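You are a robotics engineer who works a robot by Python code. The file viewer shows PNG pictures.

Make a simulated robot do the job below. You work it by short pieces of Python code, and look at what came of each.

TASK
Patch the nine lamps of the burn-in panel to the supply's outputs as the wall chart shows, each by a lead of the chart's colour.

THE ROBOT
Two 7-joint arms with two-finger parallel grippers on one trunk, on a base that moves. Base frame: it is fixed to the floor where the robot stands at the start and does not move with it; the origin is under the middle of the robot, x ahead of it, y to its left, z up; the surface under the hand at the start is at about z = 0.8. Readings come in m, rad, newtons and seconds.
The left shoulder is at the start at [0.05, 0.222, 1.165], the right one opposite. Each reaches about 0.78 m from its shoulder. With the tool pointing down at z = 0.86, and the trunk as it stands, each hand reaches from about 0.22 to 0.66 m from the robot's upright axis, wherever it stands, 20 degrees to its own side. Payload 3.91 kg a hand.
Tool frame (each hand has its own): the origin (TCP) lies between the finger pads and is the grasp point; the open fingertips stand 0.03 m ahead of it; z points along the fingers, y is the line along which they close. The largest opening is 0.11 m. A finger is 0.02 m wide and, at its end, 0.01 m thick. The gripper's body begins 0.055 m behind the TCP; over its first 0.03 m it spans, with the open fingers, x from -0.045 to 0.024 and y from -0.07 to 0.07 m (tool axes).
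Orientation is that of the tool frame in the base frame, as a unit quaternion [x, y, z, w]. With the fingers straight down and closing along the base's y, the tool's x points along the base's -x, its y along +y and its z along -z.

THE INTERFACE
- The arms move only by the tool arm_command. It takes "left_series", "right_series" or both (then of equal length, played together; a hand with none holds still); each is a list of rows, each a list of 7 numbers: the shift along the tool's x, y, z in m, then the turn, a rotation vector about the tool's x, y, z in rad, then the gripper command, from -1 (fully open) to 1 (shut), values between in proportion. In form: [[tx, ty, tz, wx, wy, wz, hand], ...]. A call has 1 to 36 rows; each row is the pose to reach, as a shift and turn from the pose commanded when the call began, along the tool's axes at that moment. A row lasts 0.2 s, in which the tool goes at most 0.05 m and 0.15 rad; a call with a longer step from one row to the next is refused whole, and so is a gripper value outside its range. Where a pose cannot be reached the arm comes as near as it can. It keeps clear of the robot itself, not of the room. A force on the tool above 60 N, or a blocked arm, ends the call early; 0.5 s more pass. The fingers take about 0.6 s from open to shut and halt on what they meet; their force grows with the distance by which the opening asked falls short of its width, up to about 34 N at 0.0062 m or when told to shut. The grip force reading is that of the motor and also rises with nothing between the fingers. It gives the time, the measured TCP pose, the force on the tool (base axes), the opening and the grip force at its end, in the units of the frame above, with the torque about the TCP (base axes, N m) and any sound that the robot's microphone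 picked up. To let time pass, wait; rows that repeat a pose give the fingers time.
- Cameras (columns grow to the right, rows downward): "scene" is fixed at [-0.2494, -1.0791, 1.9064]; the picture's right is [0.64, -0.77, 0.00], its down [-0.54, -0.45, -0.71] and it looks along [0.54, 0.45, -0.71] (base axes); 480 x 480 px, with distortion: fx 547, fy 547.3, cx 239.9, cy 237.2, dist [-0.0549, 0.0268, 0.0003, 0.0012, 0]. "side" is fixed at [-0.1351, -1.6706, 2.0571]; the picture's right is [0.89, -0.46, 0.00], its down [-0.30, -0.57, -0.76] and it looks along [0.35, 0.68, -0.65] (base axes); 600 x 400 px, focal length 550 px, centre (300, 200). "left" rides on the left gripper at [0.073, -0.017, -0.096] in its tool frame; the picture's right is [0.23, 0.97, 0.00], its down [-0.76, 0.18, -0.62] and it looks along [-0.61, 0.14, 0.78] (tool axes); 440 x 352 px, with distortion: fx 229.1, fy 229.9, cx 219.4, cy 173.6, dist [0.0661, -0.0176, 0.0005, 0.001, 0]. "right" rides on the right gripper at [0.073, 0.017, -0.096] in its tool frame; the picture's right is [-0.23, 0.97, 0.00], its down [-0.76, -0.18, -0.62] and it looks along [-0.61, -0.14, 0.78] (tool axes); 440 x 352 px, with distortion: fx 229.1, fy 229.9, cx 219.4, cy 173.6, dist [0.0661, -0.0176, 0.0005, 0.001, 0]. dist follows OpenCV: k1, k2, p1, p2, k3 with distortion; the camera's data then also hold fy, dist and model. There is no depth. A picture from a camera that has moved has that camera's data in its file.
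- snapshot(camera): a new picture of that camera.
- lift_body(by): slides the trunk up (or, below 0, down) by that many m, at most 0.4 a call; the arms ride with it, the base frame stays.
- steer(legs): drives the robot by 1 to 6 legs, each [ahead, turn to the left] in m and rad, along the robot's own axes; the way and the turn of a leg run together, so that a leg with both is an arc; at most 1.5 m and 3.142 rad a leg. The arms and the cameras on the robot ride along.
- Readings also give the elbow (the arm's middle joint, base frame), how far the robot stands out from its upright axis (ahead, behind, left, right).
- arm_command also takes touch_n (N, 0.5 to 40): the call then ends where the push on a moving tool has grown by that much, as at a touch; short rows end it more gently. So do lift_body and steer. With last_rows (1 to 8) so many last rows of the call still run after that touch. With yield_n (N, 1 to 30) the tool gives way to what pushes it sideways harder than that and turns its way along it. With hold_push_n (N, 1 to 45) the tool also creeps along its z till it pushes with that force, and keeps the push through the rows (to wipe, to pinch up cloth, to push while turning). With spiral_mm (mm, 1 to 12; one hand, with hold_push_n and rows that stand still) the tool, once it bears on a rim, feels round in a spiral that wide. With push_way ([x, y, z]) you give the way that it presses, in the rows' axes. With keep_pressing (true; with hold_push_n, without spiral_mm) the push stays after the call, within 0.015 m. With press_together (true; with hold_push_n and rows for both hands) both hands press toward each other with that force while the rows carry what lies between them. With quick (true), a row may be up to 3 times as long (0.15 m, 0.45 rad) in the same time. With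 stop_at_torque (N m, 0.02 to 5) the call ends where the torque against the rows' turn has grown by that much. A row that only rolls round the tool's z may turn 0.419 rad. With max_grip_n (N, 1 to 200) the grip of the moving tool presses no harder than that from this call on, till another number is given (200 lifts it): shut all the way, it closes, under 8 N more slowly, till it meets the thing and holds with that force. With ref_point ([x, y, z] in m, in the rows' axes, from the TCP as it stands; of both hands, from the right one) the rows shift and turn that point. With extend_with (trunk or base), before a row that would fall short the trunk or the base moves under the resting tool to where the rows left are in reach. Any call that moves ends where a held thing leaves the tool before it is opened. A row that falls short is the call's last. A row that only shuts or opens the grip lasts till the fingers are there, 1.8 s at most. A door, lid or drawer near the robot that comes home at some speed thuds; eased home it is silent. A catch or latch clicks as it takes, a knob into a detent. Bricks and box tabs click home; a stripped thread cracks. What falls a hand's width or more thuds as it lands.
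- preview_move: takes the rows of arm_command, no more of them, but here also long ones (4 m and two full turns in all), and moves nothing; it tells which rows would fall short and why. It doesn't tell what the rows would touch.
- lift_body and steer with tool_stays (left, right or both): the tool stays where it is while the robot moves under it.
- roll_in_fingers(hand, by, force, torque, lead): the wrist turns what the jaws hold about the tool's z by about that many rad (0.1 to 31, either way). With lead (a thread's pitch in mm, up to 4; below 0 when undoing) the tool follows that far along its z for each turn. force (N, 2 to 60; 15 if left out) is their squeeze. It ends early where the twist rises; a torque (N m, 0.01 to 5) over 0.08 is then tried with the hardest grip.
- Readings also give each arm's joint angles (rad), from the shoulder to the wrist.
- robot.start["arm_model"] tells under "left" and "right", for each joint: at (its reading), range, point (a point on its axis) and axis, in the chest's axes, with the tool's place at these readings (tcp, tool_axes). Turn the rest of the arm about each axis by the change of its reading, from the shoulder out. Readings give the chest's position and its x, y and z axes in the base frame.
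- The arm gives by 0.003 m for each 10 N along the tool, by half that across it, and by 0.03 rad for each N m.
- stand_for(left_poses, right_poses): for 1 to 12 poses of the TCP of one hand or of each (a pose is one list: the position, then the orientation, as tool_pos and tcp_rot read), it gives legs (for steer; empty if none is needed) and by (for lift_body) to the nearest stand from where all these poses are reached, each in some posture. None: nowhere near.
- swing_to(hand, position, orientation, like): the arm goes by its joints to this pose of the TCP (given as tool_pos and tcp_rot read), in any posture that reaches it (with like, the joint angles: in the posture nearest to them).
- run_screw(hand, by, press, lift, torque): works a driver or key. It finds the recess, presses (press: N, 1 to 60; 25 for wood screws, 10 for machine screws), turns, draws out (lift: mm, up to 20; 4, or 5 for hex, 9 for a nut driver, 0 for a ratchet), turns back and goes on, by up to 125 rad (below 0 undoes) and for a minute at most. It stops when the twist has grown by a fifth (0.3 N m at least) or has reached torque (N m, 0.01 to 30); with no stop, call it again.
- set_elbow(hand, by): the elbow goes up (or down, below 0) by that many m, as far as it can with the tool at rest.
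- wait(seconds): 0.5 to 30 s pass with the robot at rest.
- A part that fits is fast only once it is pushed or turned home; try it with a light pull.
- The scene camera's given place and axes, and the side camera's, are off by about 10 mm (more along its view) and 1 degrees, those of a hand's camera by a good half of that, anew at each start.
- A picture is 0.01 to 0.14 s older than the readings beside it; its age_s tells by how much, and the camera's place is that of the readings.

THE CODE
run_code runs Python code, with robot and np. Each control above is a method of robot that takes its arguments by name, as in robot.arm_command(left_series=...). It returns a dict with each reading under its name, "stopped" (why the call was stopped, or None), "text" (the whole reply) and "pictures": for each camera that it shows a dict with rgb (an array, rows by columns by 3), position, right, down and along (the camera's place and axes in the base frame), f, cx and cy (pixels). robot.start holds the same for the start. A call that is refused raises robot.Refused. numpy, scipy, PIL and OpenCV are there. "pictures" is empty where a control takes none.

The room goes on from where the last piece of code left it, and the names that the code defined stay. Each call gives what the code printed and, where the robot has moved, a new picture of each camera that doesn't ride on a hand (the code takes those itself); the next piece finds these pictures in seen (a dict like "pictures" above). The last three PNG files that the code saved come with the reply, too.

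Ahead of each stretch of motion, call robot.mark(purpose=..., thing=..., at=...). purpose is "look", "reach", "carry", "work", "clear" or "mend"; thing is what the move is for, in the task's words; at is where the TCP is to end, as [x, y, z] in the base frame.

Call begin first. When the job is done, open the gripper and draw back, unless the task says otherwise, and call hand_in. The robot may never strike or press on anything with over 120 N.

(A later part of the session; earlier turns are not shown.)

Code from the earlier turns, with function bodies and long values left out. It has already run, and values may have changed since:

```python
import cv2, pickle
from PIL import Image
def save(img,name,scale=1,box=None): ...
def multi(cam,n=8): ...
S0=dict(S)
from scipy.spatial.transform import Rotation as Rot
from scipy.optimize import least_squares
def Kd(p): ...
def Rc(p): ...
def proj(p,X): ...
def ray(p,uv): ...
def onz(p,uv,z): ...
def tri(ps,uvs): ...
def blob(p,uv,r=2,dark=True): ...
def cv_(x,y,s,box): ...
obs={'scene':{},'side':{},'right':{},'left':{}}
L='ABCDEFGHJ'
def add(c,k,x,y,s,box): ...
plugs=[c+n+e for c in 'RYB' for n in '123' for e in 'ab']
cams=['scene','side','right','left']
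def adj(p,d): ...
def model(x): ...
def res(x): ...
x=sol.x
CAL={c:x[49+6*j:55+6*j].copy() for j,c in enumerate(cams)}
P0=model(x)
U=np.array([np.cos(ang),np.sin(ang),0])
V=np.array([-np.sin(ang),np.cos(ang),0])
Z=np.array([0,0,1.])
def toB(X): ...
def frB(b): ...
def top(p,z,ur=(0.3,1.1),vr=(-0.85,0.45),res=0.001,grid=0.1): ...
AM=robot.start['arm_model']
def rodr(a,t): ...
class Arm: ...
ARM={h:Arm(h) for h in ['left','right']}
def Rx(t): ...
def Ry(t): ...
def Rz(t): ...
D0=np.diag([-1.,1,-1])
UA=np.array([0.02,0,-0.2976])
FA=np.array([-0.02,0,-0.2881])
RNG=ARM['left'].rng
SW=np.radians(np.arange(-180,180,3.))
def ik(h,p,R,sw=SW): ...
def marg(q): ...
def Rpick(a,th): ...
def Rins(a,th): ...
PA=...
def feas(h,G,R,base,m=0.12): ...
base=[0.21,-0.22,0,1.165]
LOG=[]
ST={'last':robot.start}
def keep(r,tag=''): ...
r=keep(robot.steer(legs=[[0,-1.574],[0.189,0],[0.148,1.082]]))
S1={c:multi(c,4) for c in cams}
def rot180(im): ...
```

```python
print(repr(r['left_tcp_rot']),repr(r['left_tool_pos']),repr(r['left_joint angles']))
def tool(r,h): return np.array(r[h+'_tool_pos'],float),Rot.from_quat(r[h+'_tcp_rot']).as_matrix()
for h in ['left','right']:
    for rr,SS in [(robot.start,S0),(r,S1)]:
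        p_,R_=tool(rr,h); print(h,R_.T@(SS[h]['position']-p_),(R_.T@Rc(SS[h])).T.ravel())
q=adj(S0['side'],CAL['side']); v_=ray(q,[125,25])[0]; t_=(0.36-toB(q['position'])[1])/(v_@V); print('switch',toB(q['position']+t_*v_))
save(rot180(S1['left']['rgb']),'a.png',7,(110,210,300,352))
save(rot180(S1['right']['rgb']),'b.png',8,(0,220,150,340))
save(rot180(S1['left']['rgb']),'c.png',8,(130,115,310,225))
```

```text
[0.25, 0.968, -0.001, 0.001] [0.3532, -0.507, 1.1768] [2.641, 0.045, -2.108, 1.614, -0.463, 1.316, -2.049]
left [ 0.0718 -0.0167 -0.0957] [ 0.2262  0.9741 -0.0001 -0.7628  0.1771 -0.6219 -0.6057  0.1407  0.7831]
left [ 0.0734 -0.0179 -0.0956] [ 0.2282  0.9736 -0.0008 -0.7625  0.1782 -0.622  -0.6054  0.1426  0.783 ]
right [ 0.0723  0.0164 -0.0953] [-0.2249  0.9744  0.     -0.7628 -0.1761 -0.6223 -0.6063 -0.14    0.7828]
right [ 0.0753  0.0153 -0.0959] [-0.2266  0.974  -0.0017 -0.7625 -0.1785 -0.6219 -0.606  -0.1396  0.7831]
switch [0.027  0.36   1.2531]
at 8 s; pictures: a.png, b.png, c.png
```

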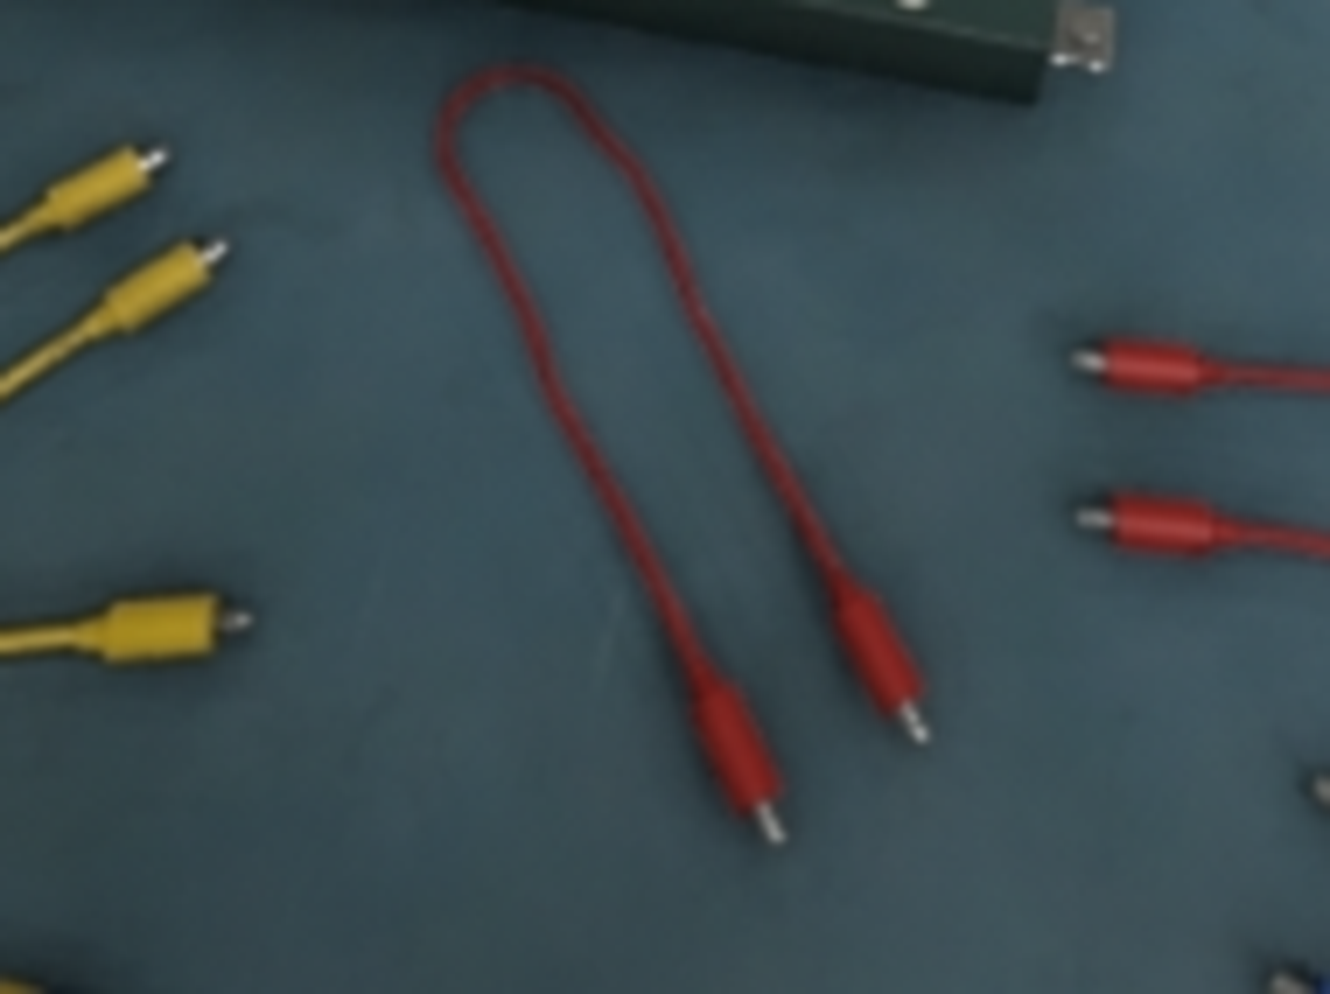

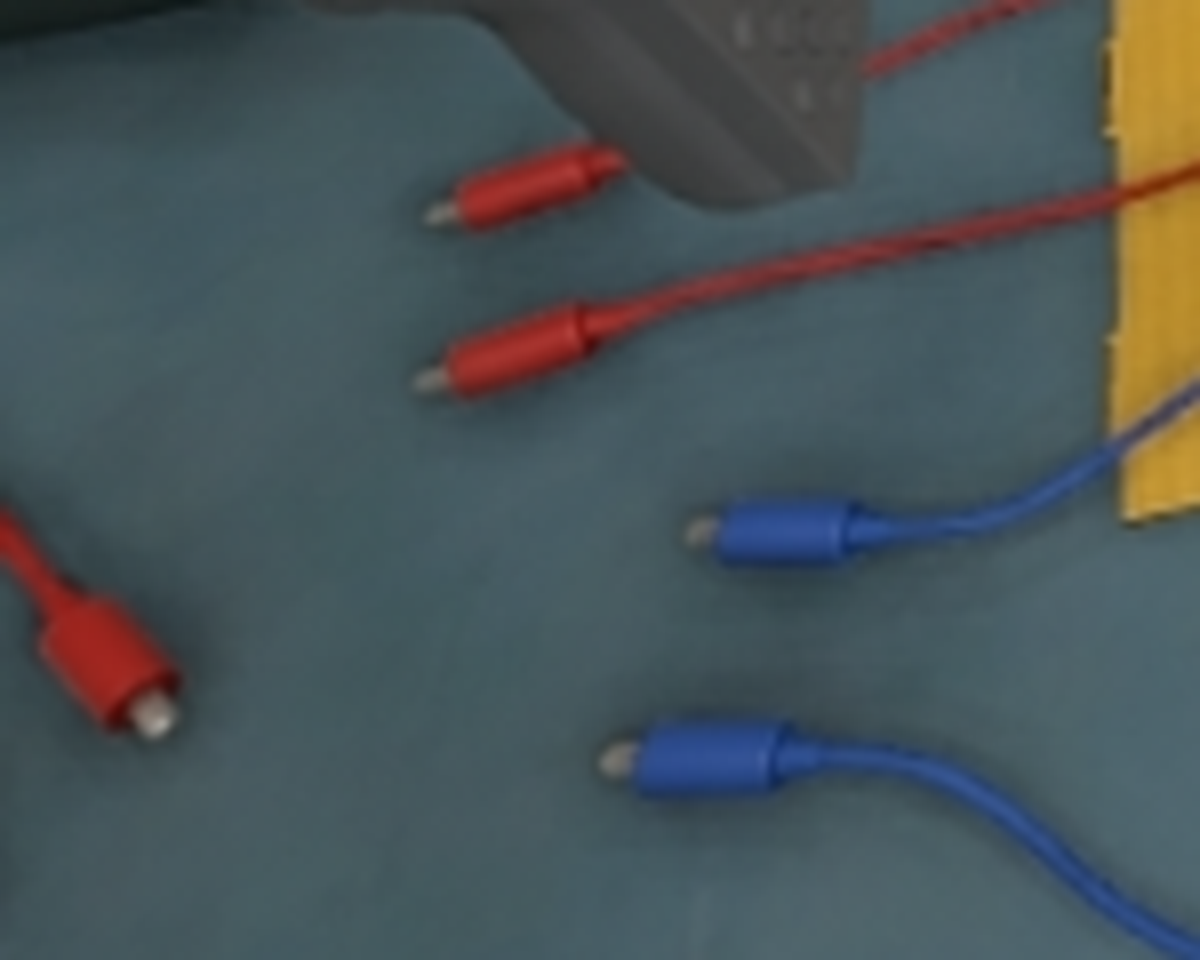

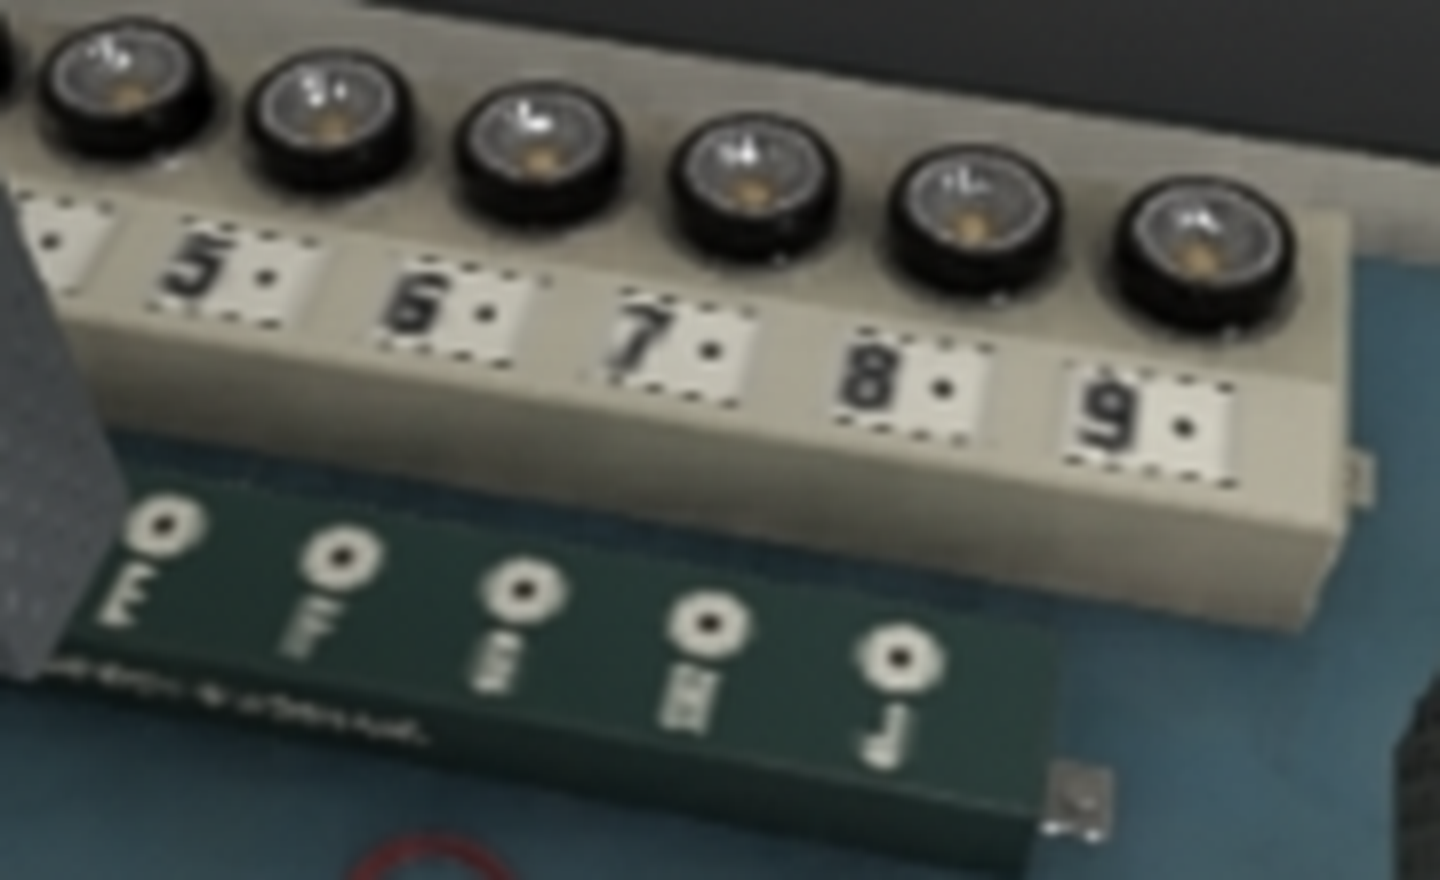

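```python
KF=[]   # keyframes
def addkf(cam,p,tag='',man=None,r=None):
    k=dict(cam=cam,p=p,tag=tag,obs={},man=man or {},r=r); KF.append(k); return k
for c in cams: addkf(c,S0[c],'start',{k:v for k,v in obs[c].items() if len(k)>1},robot.start if c in ARM else None)
def un180(x,y,s,box):
    u,v=cv_(x,y,s,box); return np.array([439-u,351-v])
m={k:un180(*xy,7,(110,210)) for k,xy in dict(Y2b=(99,187),Y2a=(158,287),Y1b=(160,628),R2a=(738,745),R2b=(878,650),R3b=(1152,366),R3a=(1163,524)).items()}
m.update({k:un180(*xy,2.5,(0,0)) for k,xy in dict(Y3a=(245,559),Y3b=(188,579),R1a=(69,481),R1b=(18,505),B2b=(779,824)).items()})
addkf('left',S1['left'],'stand',m,r)
m={k:un180(*xy,8,(0,220)) for k,xy in dict(R3b=(527,188),R3a=(520,350),B2b=(785,533),B2a=(710,760),R2b=(108,660)).items()}
m.update({k:un180(*xy,2.5,(0,0)) for k,xy in dict(B3a=(362,410),B3b=(334,393)).items()})
addkf('right',S1['right'],'stand',m,r)
SOCK=list(L)+list('123456789')
SK={k:P0[k].copy() for k in SOCK}
def patch(q,X,half=0.02,res=0.0004):
    n=int(round(half/res)); g=np.arange(-n,n+1)*res
    VV,UU=np.meshgrid(-g,-g); W=X+UU.reshape(-1,1)*U+VV.reshape(-1,1)*V
    uv=proj(q,W).reshape(2*n+1,2*n+1,2).astype(np.float32)
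    return cv2.remap(q['rgb'],uv[...,0],uv[...,1],cv2.INTER_CUBIC,borderValue=(0,0,0)),n
def findsock(q,k,search=0.008,thr=0.8):
    X=SK[k]; uv=proj(q,X)[0]; h_,w_=q['rgb'].shape[:2]
    if not(6<uv[0]<w_-6 and 6<uv[1]<h_-6): return None
    res=0.0004; rt=0.0145 if k in L else 0.008
    im,n=patch(q,X,rt+search,res); g=im.astype(np.float32).min(2) if k in L else im.astype(np.float32).mean(2)
    m=int(round(rt/res)); yy,xx=np.mgrid[-n:n+1,-n:n+1]; rr=np.hypot(xx,yy)*res
    T=((rr>0.003)&((rr<0.0115)|(k not in L))).astype(np.float32)
    d=X-q['position']; D=np.linalg.norm(d); px=D/q['f']
    T=cv2.GaussianBlur(T,(0,0),0.75*px/res)[n-m:n+m+1,n-m:n+m+1]
    mask=(rr[n-m:n+m+1,n-m:n+m+1]<=rt).astype(np.float32)
    c=cv2.matchTemplate(g,T,cv2.TM_CCOEFF_NORMED,mask=mask); c=np.nan_to_num(c,nan=-1,posinf=-1,neginf=-1)
    i,j=np.unravel_index(np.argmax(c),c.shape)
    if c[i,j]<thr or i in(0,c.shape[0]-1) or j in(0,c.shape[1]-1): return None
    di=0.5*(c[i-1,j]-c[i+1,j])/(c[i-1,j]-2*c[i,j]+c[i+1,j]); dj=0.5*(c[i,j-1]-c[i,j+1])/(c[i,j-1]-2*c[i,j]+c[i,j+1])
    o=(n-m); W=X-U*(i+di-o)*res-V*(j+dj-o)*res
    return proj(q,W)[0],c[i,j],W
USED=set()
def detect(k,search=0.008,show=False):
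    q=adj(k['p'],CAL[k['cam']]); k['obs']={}
    for s in SOCK:
        if s in USED: continue
        f=findsock(q,s,search)
        if f:
            k['obs'][s]=f[0]
            if show: print('  ',k['cam'],s,'%.2f'%f[1],(toB(f[2]-SK[s])[:2]*1000).round(1))
for k in KF: detect(k,0.012); print(k['cam'],k['tag'],''.join(k['obs']))
XG=x.copy()
def bundle(sp=0.0005,sr=0.001,verbose=True):
    global XG,SK,CAL,PP
    hk=[k for k in KF if k['cam'] in ARM and (k['obs'] or k['man'])]
    def campose(k,x):
        q=adj(k['p'],x[49+6*cams.index(k['cam']):][:6])
        for i,kk in enumerate(hk):
            if kk is k: q=adj(q,x[73+6*i:79+6*i])
        return q
    def res(x,det=False):
        P=model(x); r=[]
        for k in KF:
            o={**k['obs'],**k['man']}
            if not o: continue
            ks=list(o); e=proj(campose(k,x),[P[a] for a in ks])-np.array([o[a] for a in ks])
            w=np.array([0.2 if len(a)==1 else 0.6 for a in ks]); r+=list((e/w[:,None]).ravel())
            if det: print(k['cam'],k['tag'],'rms',np.sqrt((e**2).mean()).round(2),'worst',ks[np.abs(e).max(1).argmax()],np.abs(e).max().round(2))
        for j in range(4):
            s=1 if j<2 else 0.55; d=x[49+6*j:55+6*j]; r+=list(d[:3]/(0.007*s))+list(d[3:]/(0.011*s))
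        for i in range(len(hk)): r+=list(x[73+6*i:76+6*i]/sp)+list(x[76+6*i:79+6*i]/sr)
        r.append((x[9]-ZPRIOR[0])/ZPRIOR[1])
        return np.array(r)
    sol=least_squares(res,np.r_[XG[:73],np.zeros(6*len(hk))],loss='soft_l1',f_scale=2.0,x_scale=0.001)
    XG=sol.x; PP=model(XG); SK={k:PP[k] for k in SOCK}; CAL={c:XG[49+6*j:55+6*j].copy() for j,c in enumerate(cams)}
    if verbose:
        res(XG,True); sd=np.sqrt(np.diag(np.linalg.inv(sol.jac.T@sol.jac)))
        print('E',toB(SK['E']),'5',toB(SK['5']),'pitch',XG[4].round(5),XG[8].round(5),'ang',XG[0].round(4),XG[10].round(4),'zt',XG[9].round(4)); print('sd',sd[:11])
        print(XG[49:73].reshape(4,6)); print(XG[73:].reshape(-1,6)*1000)
ZPRIOR=[0.8,0.02]
bundle()
```

```text
scene start ABCDEFGHJ123456789
side start ABCDEFGHJ123456789
right start ABCDEFGHJ345678
left start ADE
left stand ABEFGHJ1456789
right stand 
scene start rms 0.19 worst Y2a 0.78
side start rms 0.22 worst B1a 0.98
right start rms 0.26 worst B1a 1.27
left start rms 0.53 worst B1a 2.01
left stand rms 0.2 worst R1b 0.88
right stand rms 0.26 worst B3a 0.5
E [ 0.7728 -0.0632  0.8402] 5 [ 0.8654 -0.063   0.8551] pitch 0.05625 0.07438 ang -0.492 -0.4918 zt 0.8009
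sd [0.0027 0.0046 0.003  0.0049 0.0002 0.0049 0.0033 0.0048 0.0003 0.005  0.0027]
[[ 0.0025 -0.006   0.0106 -0.0151  0.0276 -0.0133]
 [ 0.0027 -0.003   0.0014 -0.0055  0.0038 -0.0012]
 [-0.0048 -0.0003  0.0119  0.0003  0.0002 -0.0026]
 [ 0.0005  0.0012 -0.0096 -0.0024 -0.008  -0.0005]]
[[ 0.109  -0.0602  0.0995  0.2123  0.2922  0.0331]
 [-0.0408  0.0918 -0.0758 -0.3451 -0.4156 -0.1407]
 [ 0.0483 -0.0709 -0.0258  0.2775  0.2256  0.1282]
 [-0.1796  0.0551  0.01   -0.2037 -0.2869 -0.1021]]
at 8 s; pictures: none, as the robot has not moved
```

```python
MT={'left':np.array([0.073,-0.017,-0.096]),'right':np.array([0.073,0.017,-0.096])}
def mountR(h):
    s=1 if h=='left' else -1
    al=np.array([-0.6060,s*0.1405,0.7830]); al/=np.linalg.norm(al); ri=np.cross(Z,al)*-1; ri/=np.linalg.norm(ri)
    return np.stack([ri,np.cross(al,ri),al],1)
MR={h:mountR(h) for h in ARM}
print(MR['left'].T,MR['right'].T)
def toolcam(h,p,cal=True):
    q=dict(p); q['position']=MT[h].copy(); q['right'],q['down'],q['along']=MR[h].T
    return adj(q,CAL[h]) if cal else q
def view(q,pts=None,scale=3,box=None,lines=None,flip=True,gain=1.0):
    im=q['rgb']; h_,w_=im.shape[:2]
    if box is None: box=(0,0,w_,h_)
    box=[int(b) for b in box]
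    big=np.array(Image.fromarray(im).crop(box).resize((int((box[2]-box[0])*scale),int((box[3]-box[1])*scale)),Image.BICUBIC))
    big=np.clip(big*gain,0,255).astype(np.uint8)
    f=lambda uv:tuple(int(round(a*8)) for a in np.clip((np.array(uv)-box[:2]+.5)*scale-.5,-1e5,1e5))
    for X in (pts if pts is not None else []):
        cv2.circle(big,f(proj(q,X)[0]),20,(0,255,0),1,cv2.LINE_AA,3)
    for ln in (lines or []):
        uv=proj(q,ln)
        for a,b in zip(uv[:-1],uv[1:]):
            if a[0]>-9e3 and b[0]>-9e3: cv2.line(big,f(a),f(b),(0,255,0),1,cv2.LINE_AA,3)
    return rot180(big) if flip else big
def fingerlines(w):
    return [np.array([[-0.01,s*w/2,-0.03],[-0.01,s*w/2,0.03],[0.01,s*w/2,0.03],[0.01,s*w/2,-0.03]]) for s in(1,-1)]
for h,nm in [('left','a.png'),('right','b.png')]:
    save(view(toolcam(h,S1[h]),lines=fingerlines(0.11),scale=3.5,box=(0,80,440,290),flip=False,gain=1.8),nm)
```

```text
[[ 0.2259  0.9742 -0.    ]
 [-0.7627  0.1768 -0.6221]
 [-0.606   0.1405  0.783 ]] [[-0.2259  0.9742 -0.    ]
 [-0.7627 -0.1768 -0.6221]
 [-0.606  -0.1405  0.783 ]]
at 8 s; pictures: a.png, b.png
```

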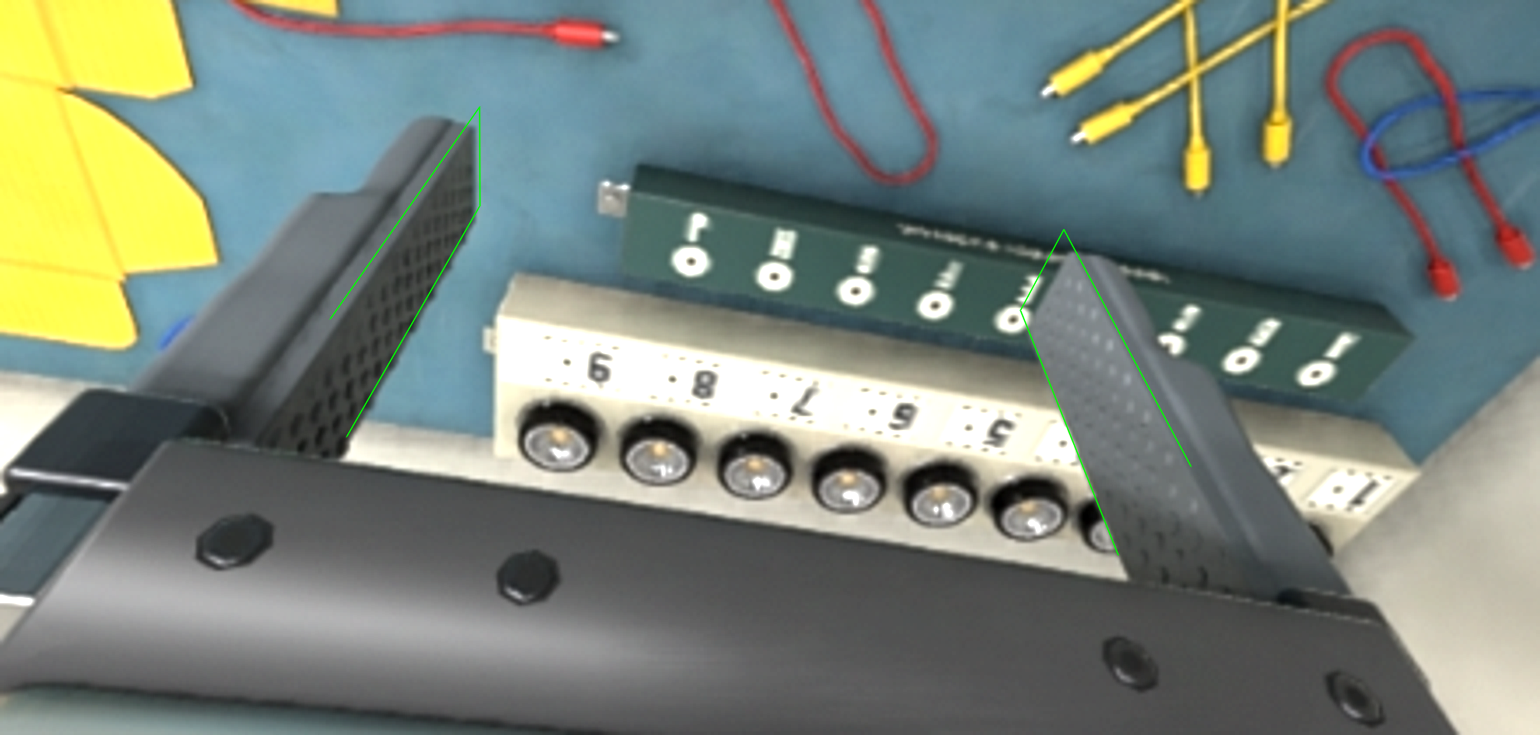

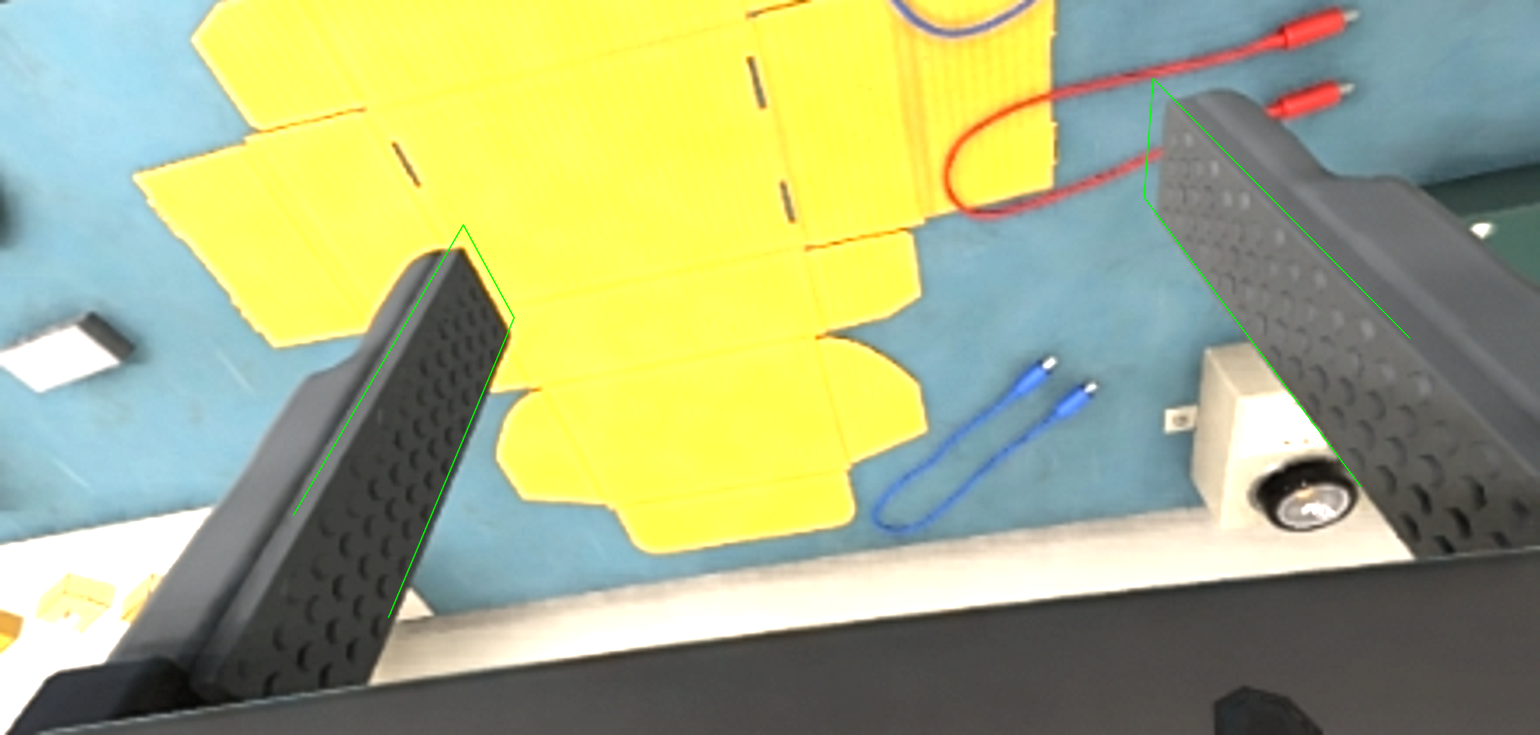

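```python
def tiles(items,name,cols=4):
    h=max(i.shape[0] for i in items); w=max(i.shape[1] for i in items); rows=(len(items)+cols-1)//cols
    out=np.zeros((rows*h,cols*w,3),np.uint8)
    for n,i in enumerate(items): out[n//cols*h:n//cols*h+i.shape[0],n%cols*w:n%cols*w+i.shape[1]]=i
    Image.fromarray(out).save(name)
it=[]
for h,SS,b in [('left',S1,(115,108)),('left',S1,(282,143)),('right',S1,(118,143)),('right',S1,(315,102))]:
    it.append(view(SS[h],scale=15,box=(b[0],b[1],b[0]+40,b[1]+44),flip=False,gain=2.0))
tiles(it,'a.png',2)
scr={}
for h,pts in dict(left=[(167,586),(377,611),(807,673),(968,696)],right=[(31,818),(253,790),(906,726)]).items():
    scr[h]=[np.array(cv_(*a,2.5,(0,0))) for a in pts]
it=[]
for h in scr:
    for a in scr[h]:
        b=np.round(a).astype(int)-20; print(h,b); it.append(view(S1[h],scale=8,box=(b[0],b[1],b[0]+40,b[1]+40),flip=False,gain=3.0))
tiles(it,'b.png',4)
```

```text
left [ 46 214]
left [130 224]
left [302 249]
left [367 258]
right [ -8 307]
right [ 81 296]
right [342 270]
at 8 s; pictures: a.png, b.png
```

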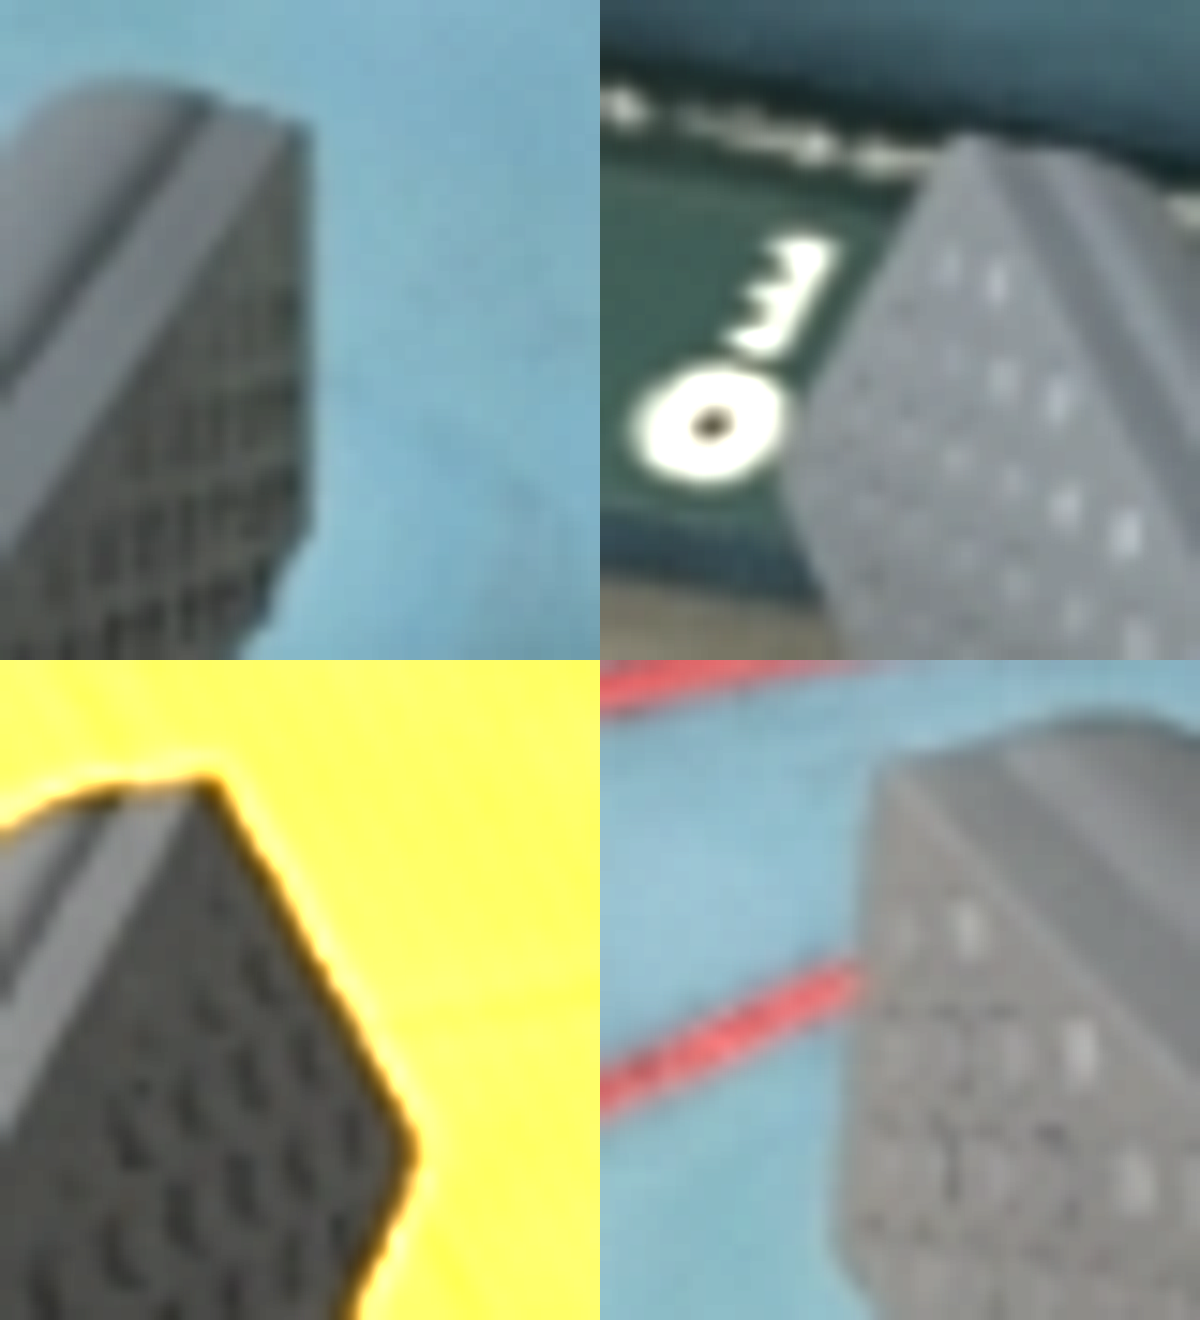

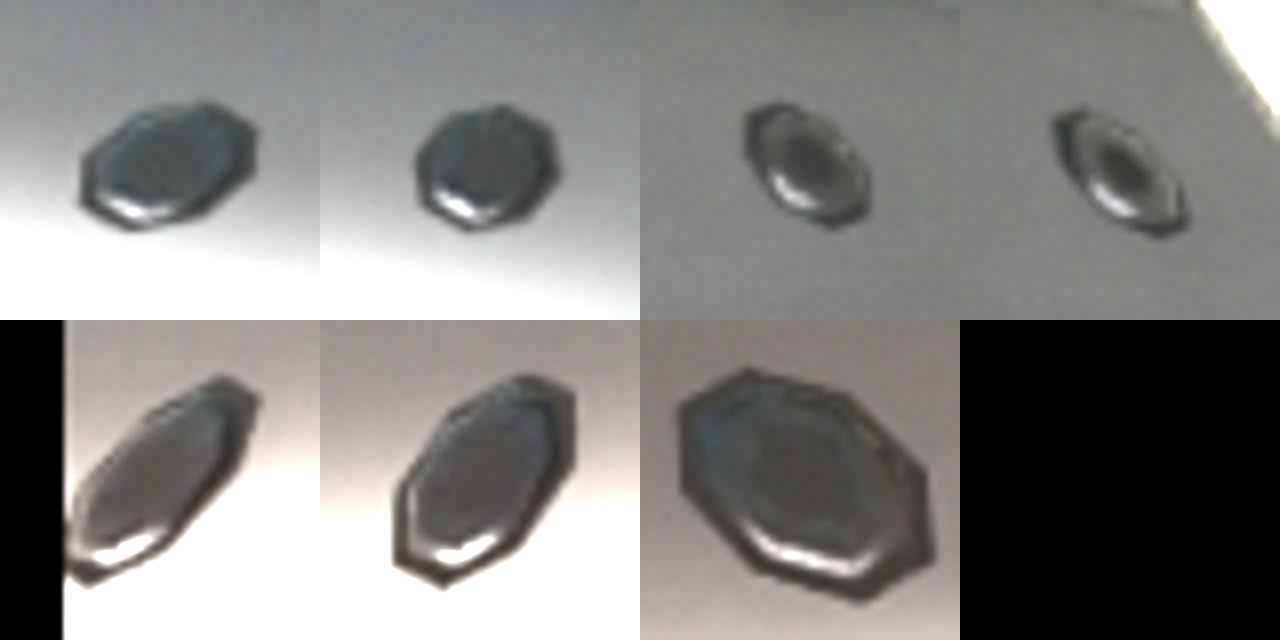

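```python
FC={'left':[cv_(313,122,15,(115,108)),cv_(313,540,15,(115,108)),cv_(358,128,15,(282,143)),cv_(172,460,15,(282,143))],
    'right':[cv_(215,108,15,(118,143)),cv_(422,490,15,(118,143)),cv_(280,102,15,(315,102)),cv_(228,585,15,(315,102))]}
SC={'left':[cv_(169,166,8,(46,214)),cv_(168,167,8,(130,224)),cv_(168,165,8,(302,249)),cv_(161,173,8,(367,258))],
    'right':[cv_(163,162,8,(-8,307)),cv_(165,162,8,(81,296)),cv_(166,165,8,(342,270))]}
GP=np.array([0.0085,0.055,0.03,0.024,-0.062,0.05,0.025])
def gripres(x,g,det=False):
    r=[]
    for h in ARM:
        q=adj(toolcam(h,S1[h],False),x[49+6*cams.index(h):][:6])
        e=proj(q,[[g[0],-g[1],g[2]],[-g[0],-g[1],g[2]],[g[0],g[1],g[2]],[-g[0],g[1],g[2]]])-np.array(FC[h])
        n=len(SC[h]); e2=proj(q,[[g[3],y,g[4]] for y in (-g[5],-g[6],g[6],g[5])][:n])-np.array(SC[h])
        if det: print(h,e.ravel().round(1),e2.ravel().round(1))
        r+=list(e.ravel()/0.4)+list(e2.ravel()/0.7)
    r+=[(g[1]-0.055)/0.0005,(g[2]-0.03)/0.0006]
    return r
def bundle(sp=0.0006,sr=0.0012,verbose=True):
    global XG,SK,CAL,PP,GP
    hk=[k for k in KF if k['cam'] in ARM and (k['obs'] or k['man'])]
    for i,k in enumerate(hk): k['i']=i
    KK=[k for k in KF if k['obs'] or k['man']]
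    def campose(k,x):
        q=adj(k['p'],x[49+6*cams.index(k['cam']):][:6])
        if k['cam'] in ARM: q=adj(q,x[80+6*k['i']:][:6])
        return q
    def res(x,det=False):
        P=model(x); r=[]
        for k in KK:
            o={**k['obs'],**k['man']}
            ks=list(o); e=proj(campose(k,x),[P[a] for a in ks])-np.array([o[a] for a in ks])
            w=np.array([0.25 if len(a)==1 else 0.7 for a in ks]); r+=list((e/w[:,None]).ravel())
            if det: print(k['cam'],k['tag'],len(ks),'rms',np.sqrt((e**2).mean()).round(2),'worst',ks[np.abs(e).max(1).argmax()],np.abs(e).max().round(2),(x[80+6*k['i']:][:6]*1000).round(1) if 'i' in k else '')
        for j in range(4):
            s=1 if j<2 else 0.55; d=x[49+6*j:55+6*j]; r+=list(d[:3]/(np.array([0.007,0.007,0.014])*s))+list(d[3:]/(0.014*s))
        for i in range(len(hk)): r+=list(x[80+6*i:83+6*i]/sp)+list(x[83+6*i:86+6*i]/sr)
        r.append((x[9]-ZPRIOR[0])/ZPRIOR[1]); r+=gripres(x,x[73:80],det)
        return np.array(r)
    sol=least_squares(res,np.r_[XG[:73],GP,np.zeros(6*len(hk))],loss='soft_l1',f_scale=2.0,x_scale=0.001,max_nfev=30)
    XG=sol.x; GP=XG[73:80].copy(); PP=model(XG); SK={k:PP[k] for k in SOCK}; CAL={c:XG[49+6*j:55+6*j].copy() for j,c in enumerate(cams)}
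    if verbose:
        res(XG,True); sd=np.sqrt(np.diag(np.linalg.inv(sol.jac.T@sol.jac)))
        print('E',toB(SK['E']),'5',toB(SK['5']),'pitch',XG[4].round(5),XG[8].round(5),'ang',XG[0].round(4),XG[10].round(4),'zt',XG[9].round(4)); print('sd',sd[:11])
        print(XG[49:73].reshape(4,6),GP)
bundle()
```

```text
scene start 34 rms 0.2 worst Y2a 0.78 
side start 37 rms 0.22 worst B1a 0.98 
right start 32 rms 0.27 worst B1a 1.4 [ 0.3 -0.2  0.3  0.5  0.4  0.2]
left start 12 rms 0.55 worst B1a 2.19 [-0.1  0.  -0.3 -0.2 -0.9 -0.1]
left stand 26 rms 0.19 worst R1b 0.84 [ 0.1 -0.  -0.1  0.2  0.2  0.1]
right stand 7 rms 0.23 worst B3a 0.44 [-0.2  0.2  0.1 -0.5 -0.4 -0. ]
left [-0.1  0.3  0.1 -0.4  0.2  0.1  0.3  0.2] [ 0.1  0.3 -0.4  0.2 -0.1 -0.4 -0.2 -0.4]
right [ 0.1 -0.1  0.3 -0.1 -0.4 -0.2  0.2  0.2] [-0.3  0.4  0.1  0.1 -0.1 -0.3]
E [ 0.7702 -0.0638  0.8366] 5 [ 0.8627 -0.0635  0.8515] pitch 0.05614 0.07423 ang -0.4908 -0.4907 zt 0.7976
sd [0.0018 0.0019 0.0008 0.0019 0.0002 0.0022 0.0009 0.0019 0.0002 0.0019 0.0018]
[[ 0.0025 -0.0025  0.0153 -0.0151  0.0263 -0.0137]
 [ 0.0025 -0.0004  0.0067 -0.0058  0.0027 -0.0015]
 [-0.0057 -0.0034  0.0139  0.0012  0.0015 -0.0035]
 [-0.0002 -0.0025 -0.0068 -0.0014 -0.0063 -0.001 ]] [ 0.0096  0.0552  0.0299  0.0228 -0.0632  0.0454  0.025 ]
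at 8 s; pictures: none, as the robot has not moved
```

```python
from scipy.interpolate import PchipInterpolator
RB=np.stack([U,V,Z],1)   # bench -> base
GZ=0.03                  # reference point on the tool's axis, between the fingertips
def Rpt(psi,tau):
    a,t=np.radians([psi,tau]); h=np.array([np.cos(a),np.sin(a),0])
    z=h*np.sin(t)-Z*np.cos(t); x=-h*np.cos(t)-Z*np.sin(t); return np.stack([x,np.cross(z,x),z],1)
def gcmd(w): return float(np.clip(1-2*w/0.11,-1,1))
def camtool(h,p):
    R=Rc(p)@MR[h].T; return p['position']-R@MT[h],R
def meas(h,r=None):
    r=r or ST['last']; p_,R_=tool(r,h); return RB.T@p_,RB.T@R_
def psitau(R,near=0):
    y=R[:,1]; psi=np.degrees(np.arctan2(-y[0],y[1])); psi=(psi-near+180)%360-180+near
    a=np.radians(psi); h=np.array([np.cos(a),np.sin(a),0]); return psi,np.degrees(np.arctan2(R[:,2]@h,-R[2,2]))
CMD={}   # what I last commanded: TCP (bench), R (bench), psi, tau, opening
def sync(h,near=None,w=None):
    p_,R_=meas(h); ps,ta=psitau(R_,near if near is not None else CMD.get(h,{}).get('psi',0))
    CMD[h]=dict(p=p_,R=R_,psi=ps,tau=ta,w=w if w is not None else CMD.get(h,{}).get('w',0.11))
for h in ARM: sync(h)
def curG(h): c=CMD[h]; return c['p']+GZ*c['R'][:,2]
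def dense(h,wps):
    "wps: list of (G,psi,tau,w); None keeps the value"
    c=CMD[h]; P=[np.r_[curG(h),c['psi'],c['tau'],c['w']]]
    for G,ps,ta,w in wps:
        l=P[-1]; P.append(np.r_[G if G is not None else l[:3],l[3] if ps is None else ps,l[4] if ta is None else ta,l[5] if w is None else w])
    P=np.array(P); d=np.diff(P,axis=0)
    seg=np.maximum(np.maximum(np.linalg.norm(d[:,:3],axis=1)/0.04,np.radians(np.hypot(d[:,3],d[:,4]))/0.135),0.05)**0.75
    s=np.r_[0,np.cumsum(seg)]; ss=np.linspace(0,s[-1],400)
    X=PchipInterpolator(s,P)(ss) if len(P)>2 else P[0]+np.outer(ss/s[-1],d[0])
    return X
def timed(h,wps,v=0.04,om=0.135,v0=0.012,v1=0.008,acc=0.012,n=None):
    X=dense(h,wps); d=np.diff(X,axis=0)
    ds=np.maximum(np.linalg.norm(d[:,:3],axis=1),np.radians(np.hypot(d[:,3],d[:,4]))/om*v)+1e-9
    s=np.r_[0,np.cumsum(ds)]; sm=(s[1:]+s[:-1])/2
    vel=np.minimum(v,np.minimum(np.sqrt(min(v0,v)**2+2*acc*sm),np.sqrt(min(v1,v)**2+2*acc*(s[-1]-sm))))
    t=np.r_[0,np.cumsum(ds/vel)]; N=max(int(np.ceil(t[-1]-1e-6)),1,n or 0)
    tt=np.arange(1,N+1)/N*t[-1]
    return np.stack([np.interp(tt,t,X[:,i]) for i in range(6)],1)
def torows(h,X):
    c=CMD[h]; rows=[]
    for x in X:
        R=Rpt(x[3],x[4]); p=x[:3]-GZ*R[:,2]
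        rows.append([float(a) for a in np.r_[c['R'].T@(p-c['p']),Rot.from_matrix(c['R'].T@R).as_rotvec(),gcmd(x[5])]])
    return rows
def chest(r=None):
    r=r or ST['last']; return RB.T@np.array(r['chest position']),RB.T@np.array(r['chest axes']).T
def swivel(h,r=None):
    r=r or ST['last']; q=np.array(r[h+'_joint angles']); p_,R_,_,_=ARM[h].fk(q); Q,E,sw=ik(h,p_,R_)
    return np.degrees(sw[np.argmin(np.abs(Q-q).sum(1))]) if len(Q) else None
def track(h,X,q=None,show=True,every=3):
    "my own guess of a continuous posture along the path"
    C,Rb=chest(); q=np.array(ST['last'][h+'_joint angles']) if q is None else q; out=[]
    for n,x in enumerate(X):
        R=Rpt(x[3],x[4]); Q,E,sw=ik(h,Rb.T@(x[:3]-GZ*R[:,2]-C),Rb.T@R)
        if len(Q)==0: print('row',n,'out of reach'); continue
        mm=np.minimum(Q-RNG[:,0],RNG[:,1]-Q)
        cost=((Q-q)**2).sum(1)+0.6*(np.clip(0.5-mm,0,None)**2).sum(1)+100*(mm.min(1)<0)
        i=np.argmin(cost); dq=np.abs(Q[i]-q).max(); q=Q[i]; out.append(q)
        if show and (n%every==0 or n==len(X)-1 or dq>0.45 or marg(q)<0.1): print(n,q.round(2),'sw %d m %.2f dq %.2f'%(np.degrees(sw[i]),marg(q),dq),(Rb@E[i]+C).round(2))
    return q
def build(paths,**kw):
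    Xs={h:timed(h,w,**kw) for h,w in paths.items()}; n=max(len(X) for X in Xs.values())
    return {h:(X if len(X)==n else timed(h,paths[h],n=n,**kw)) for h,X in Xs.items()}
def preview(Xs):
    r=robot.preview_move(**{h+'_series':torows(h,X[:36]) for h,X in Xs.items()}); print(len(list(Xs.values())[0]),'rows:',r['text']); return r
def status(h,r=None):
    r=r or ST['last']; p_,R_=meas(h,r); ps,ta=psitau(R_,CMD[h]['psi'])
    print(h,'G',p_+GZ*R_[:,2],'psi %.1f tau %.1f'%(ps,ta),'err mm',((p_-CMD[h]['p'])*1000).round(1),'w',r[h+'_grip_width'],'gf',r[h+'_gripper_force'],'F',toB(r[h+'_ft_force']).round(1),'\n   q',r[h+'_joint angles'],'elbow',toB(r[h+'_elbow']).round(3),'chest z',r['chest position'][2])
STD={'stopped','text','t','trunk travel left (down, up)','robot x, y, heading','stands out','chest position','chest axes','pictures'}
def extras(r):
    for k,v in r.items():
        if k not in STD and not any(k==h+a for h in ARM for a in ['_tool_pos','_tcp_rot','_ft_force','_torque','_grip_width','_gripper_force','_joint angles','_elbow']): print('  >>',k,':',v)
    if r['stopped']: print('  >> STOPPED:',r['stopped'])
def run(Xs,tag='',quiet=False,**kw):
    n=len(list(Xs.values())[0]); k=int(np.ceil(n/36)); cuts=np.linspace(0,n,k+1).astype(int)
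    for a,b in zip(cuts[:-1],cuts[1:]):
        r=keep(robot.arm_command(**{h+'_series':torows(h,X[a:b]) for h,X in Xs.items()},**kw),tag)
        extras(r); bad=bool(r['stopped'])
        for h,X in Xs.items():
            x=X[b-1]; R=Rpt(x[3],x[4]); CMD[h]=dict(p=x[:3]-GZ*R[:,2],R=R,psi=x[3],tau=x[4],w=x[5])
            p_,R_=meas(h)
            if r['stopped'] or 'hold_push_n' in kw or np.linalg.norm(p_-CMD[h]['p'])>0.005 or Rot.from_matrix(R_.T@R).magnitude()>0.03:
                if not quiet: print('  (resync %s: off by'%h,((p_-CMD[h]['p'])*1000).round(1),'mm, %.3f rad)'%Rot.from_matrix(R_.T@R).magnitude())
                sync(h); bad=True
        if bad: break
    if not quiet:
        for h in Xs: status(h)
    return r
def mark(purpose,thing,G,psi,tau):
    robot.mark(purpose=purpose,thing=thing,at=[round(float(a),4) for a in RB@(np.array(G)-GZ*Rpt(psi,tau)[:,2])])
for h in ARM: status(h); print(swivel(h))
g=toB(PP['R3b']); print(g)
Ghov=np.array([g[0],g[1]-0.006,g[2]+0.055])
Xs=build({'right':[(Ghov+[0,-0.02,0.06],-80,-40,0.04),(Ghov,-86,-45,0.032)],'left':[([0.52,0.02,1.10],-25,10,0.11)]})
for h in Xs: track(h,Xs[h])
preview(Xs);
```

```text
left G [ 0.5511 -0.2795  1.1468] psi -0.7 tau 0.1 err mm [0. 0. 0.] w 0.11 gf 0.0 F [-0.3 -0.1 -0.3] 
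   q [2.641, 0.045, -2.108, 1.614, -0.463, 1.316, -2.049] elbow [ 0.416 -0.031  1.418] chest z 1.1651
150.0
right G [ 0.4685 -0.6328  1.1349] psi -0.7 tau 0.0 err mm [0. 0. 0.] w 0.11 gf 0.0 F [0.2 0.  1. ] 
   q [0.527, 1.967, -0.033, 2.091, 2.145, -1.82, 0.48] elbow [ 0.212 -0.742  1.274] chest z 1.1651
93.0
[ 0.6505 -0.3745  0.8056]
0 [ 0.4   2.03  0.03  2.08  2.18 -1.75  0.53] sw 99 m 0.26 dq 0.13 [ 0.22 -0.74  1.29]
3 [-0.11  2.24  0.26  1.97  2.35 -1.53  0.82] sw 119 m 0.33 dq 0.16 [ 0.29 -0.7   1.35]
6 [-0.54  2.3   0.51  1.79  2.46 -1.43  1.17] sw 123 m 0.26 dq 0.13 [ 0.37 -0.69  1.33]
9 [-0.87  2.34  0.67  1.65  2.57 -1.25  1.42] sw 123 m 0.22 dq 0.10 [ 0.43 -0.68  1.29]
11 [-1.06  2.36  0.73  1.62  2.64 -1.04  1.52] sw 123 m 0.09 dq 0.12 [ 0.45 -0.67  1.26]
12 [-1.14  2.38  0.69  1.63  2.75 -0.88  1.48] sw 126 m 0.01 dq 0.15 [ 0.46 -0.67  1.25]
13 [ 0.66  0.69 -0.57  1.63  1.59 -1.55  2.02] sw 51 m 0.45 dq 1.79 [ 0.41 -0.65  0.99]
15 [ 0.57  0.67 -0.57  1.6   1.56 -1.45  1.98] sw 51 m 0.56 dq 0.03 [ 0.4  -0.65  0.97]
0 [ 2.61  0.09 -2.07  1.65 -0.53  1.33 -2.02] sw 147 m 0.35 dq 0.06 [ 0.42 -0.02  1.42]
3 [ 2.59  0.3  -2.03  1.84 -0.67  1.32 -2.03] sw 138 m 0.38 dq 0.08 [0.42 0.04 1.41]
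6 [ 2.62  0.56 -2.06  2.05 -0.8   1.33 -2.13] sw 129 m 0.35 dq 0.09 [0.4  0.12 1.39]
9 [ 2.55  0.88 -1.99  2.21 -0.97  1.47 -2.24] sw 111 m 0.30 dq 0.11 [0.39 0.19 1.33]
12 [ 2.47  1.19 -1.9   2.29 -1.1   1.63 -2.44] sw 93 m 0.23 dq 0.10 [0.35 0.24 1.26]
15 [ 2.57  1.33 -2.    2.3  -1.13  1.67 -2.59] sw 87 m 0.21 dq 0.10 [0.32 0.26 1.24]
16 rows: right hand would fall short: row 14, 15, 16 (row 14: joint 1, 5 at its end (1 is at the shoulder); short by 0.009 m and 0.017 rad; another posture of the arm reaches the last pose; with extend_with the robot looks for a place from which the rows are in reach)
at 8 s; pictures: scene, side
```

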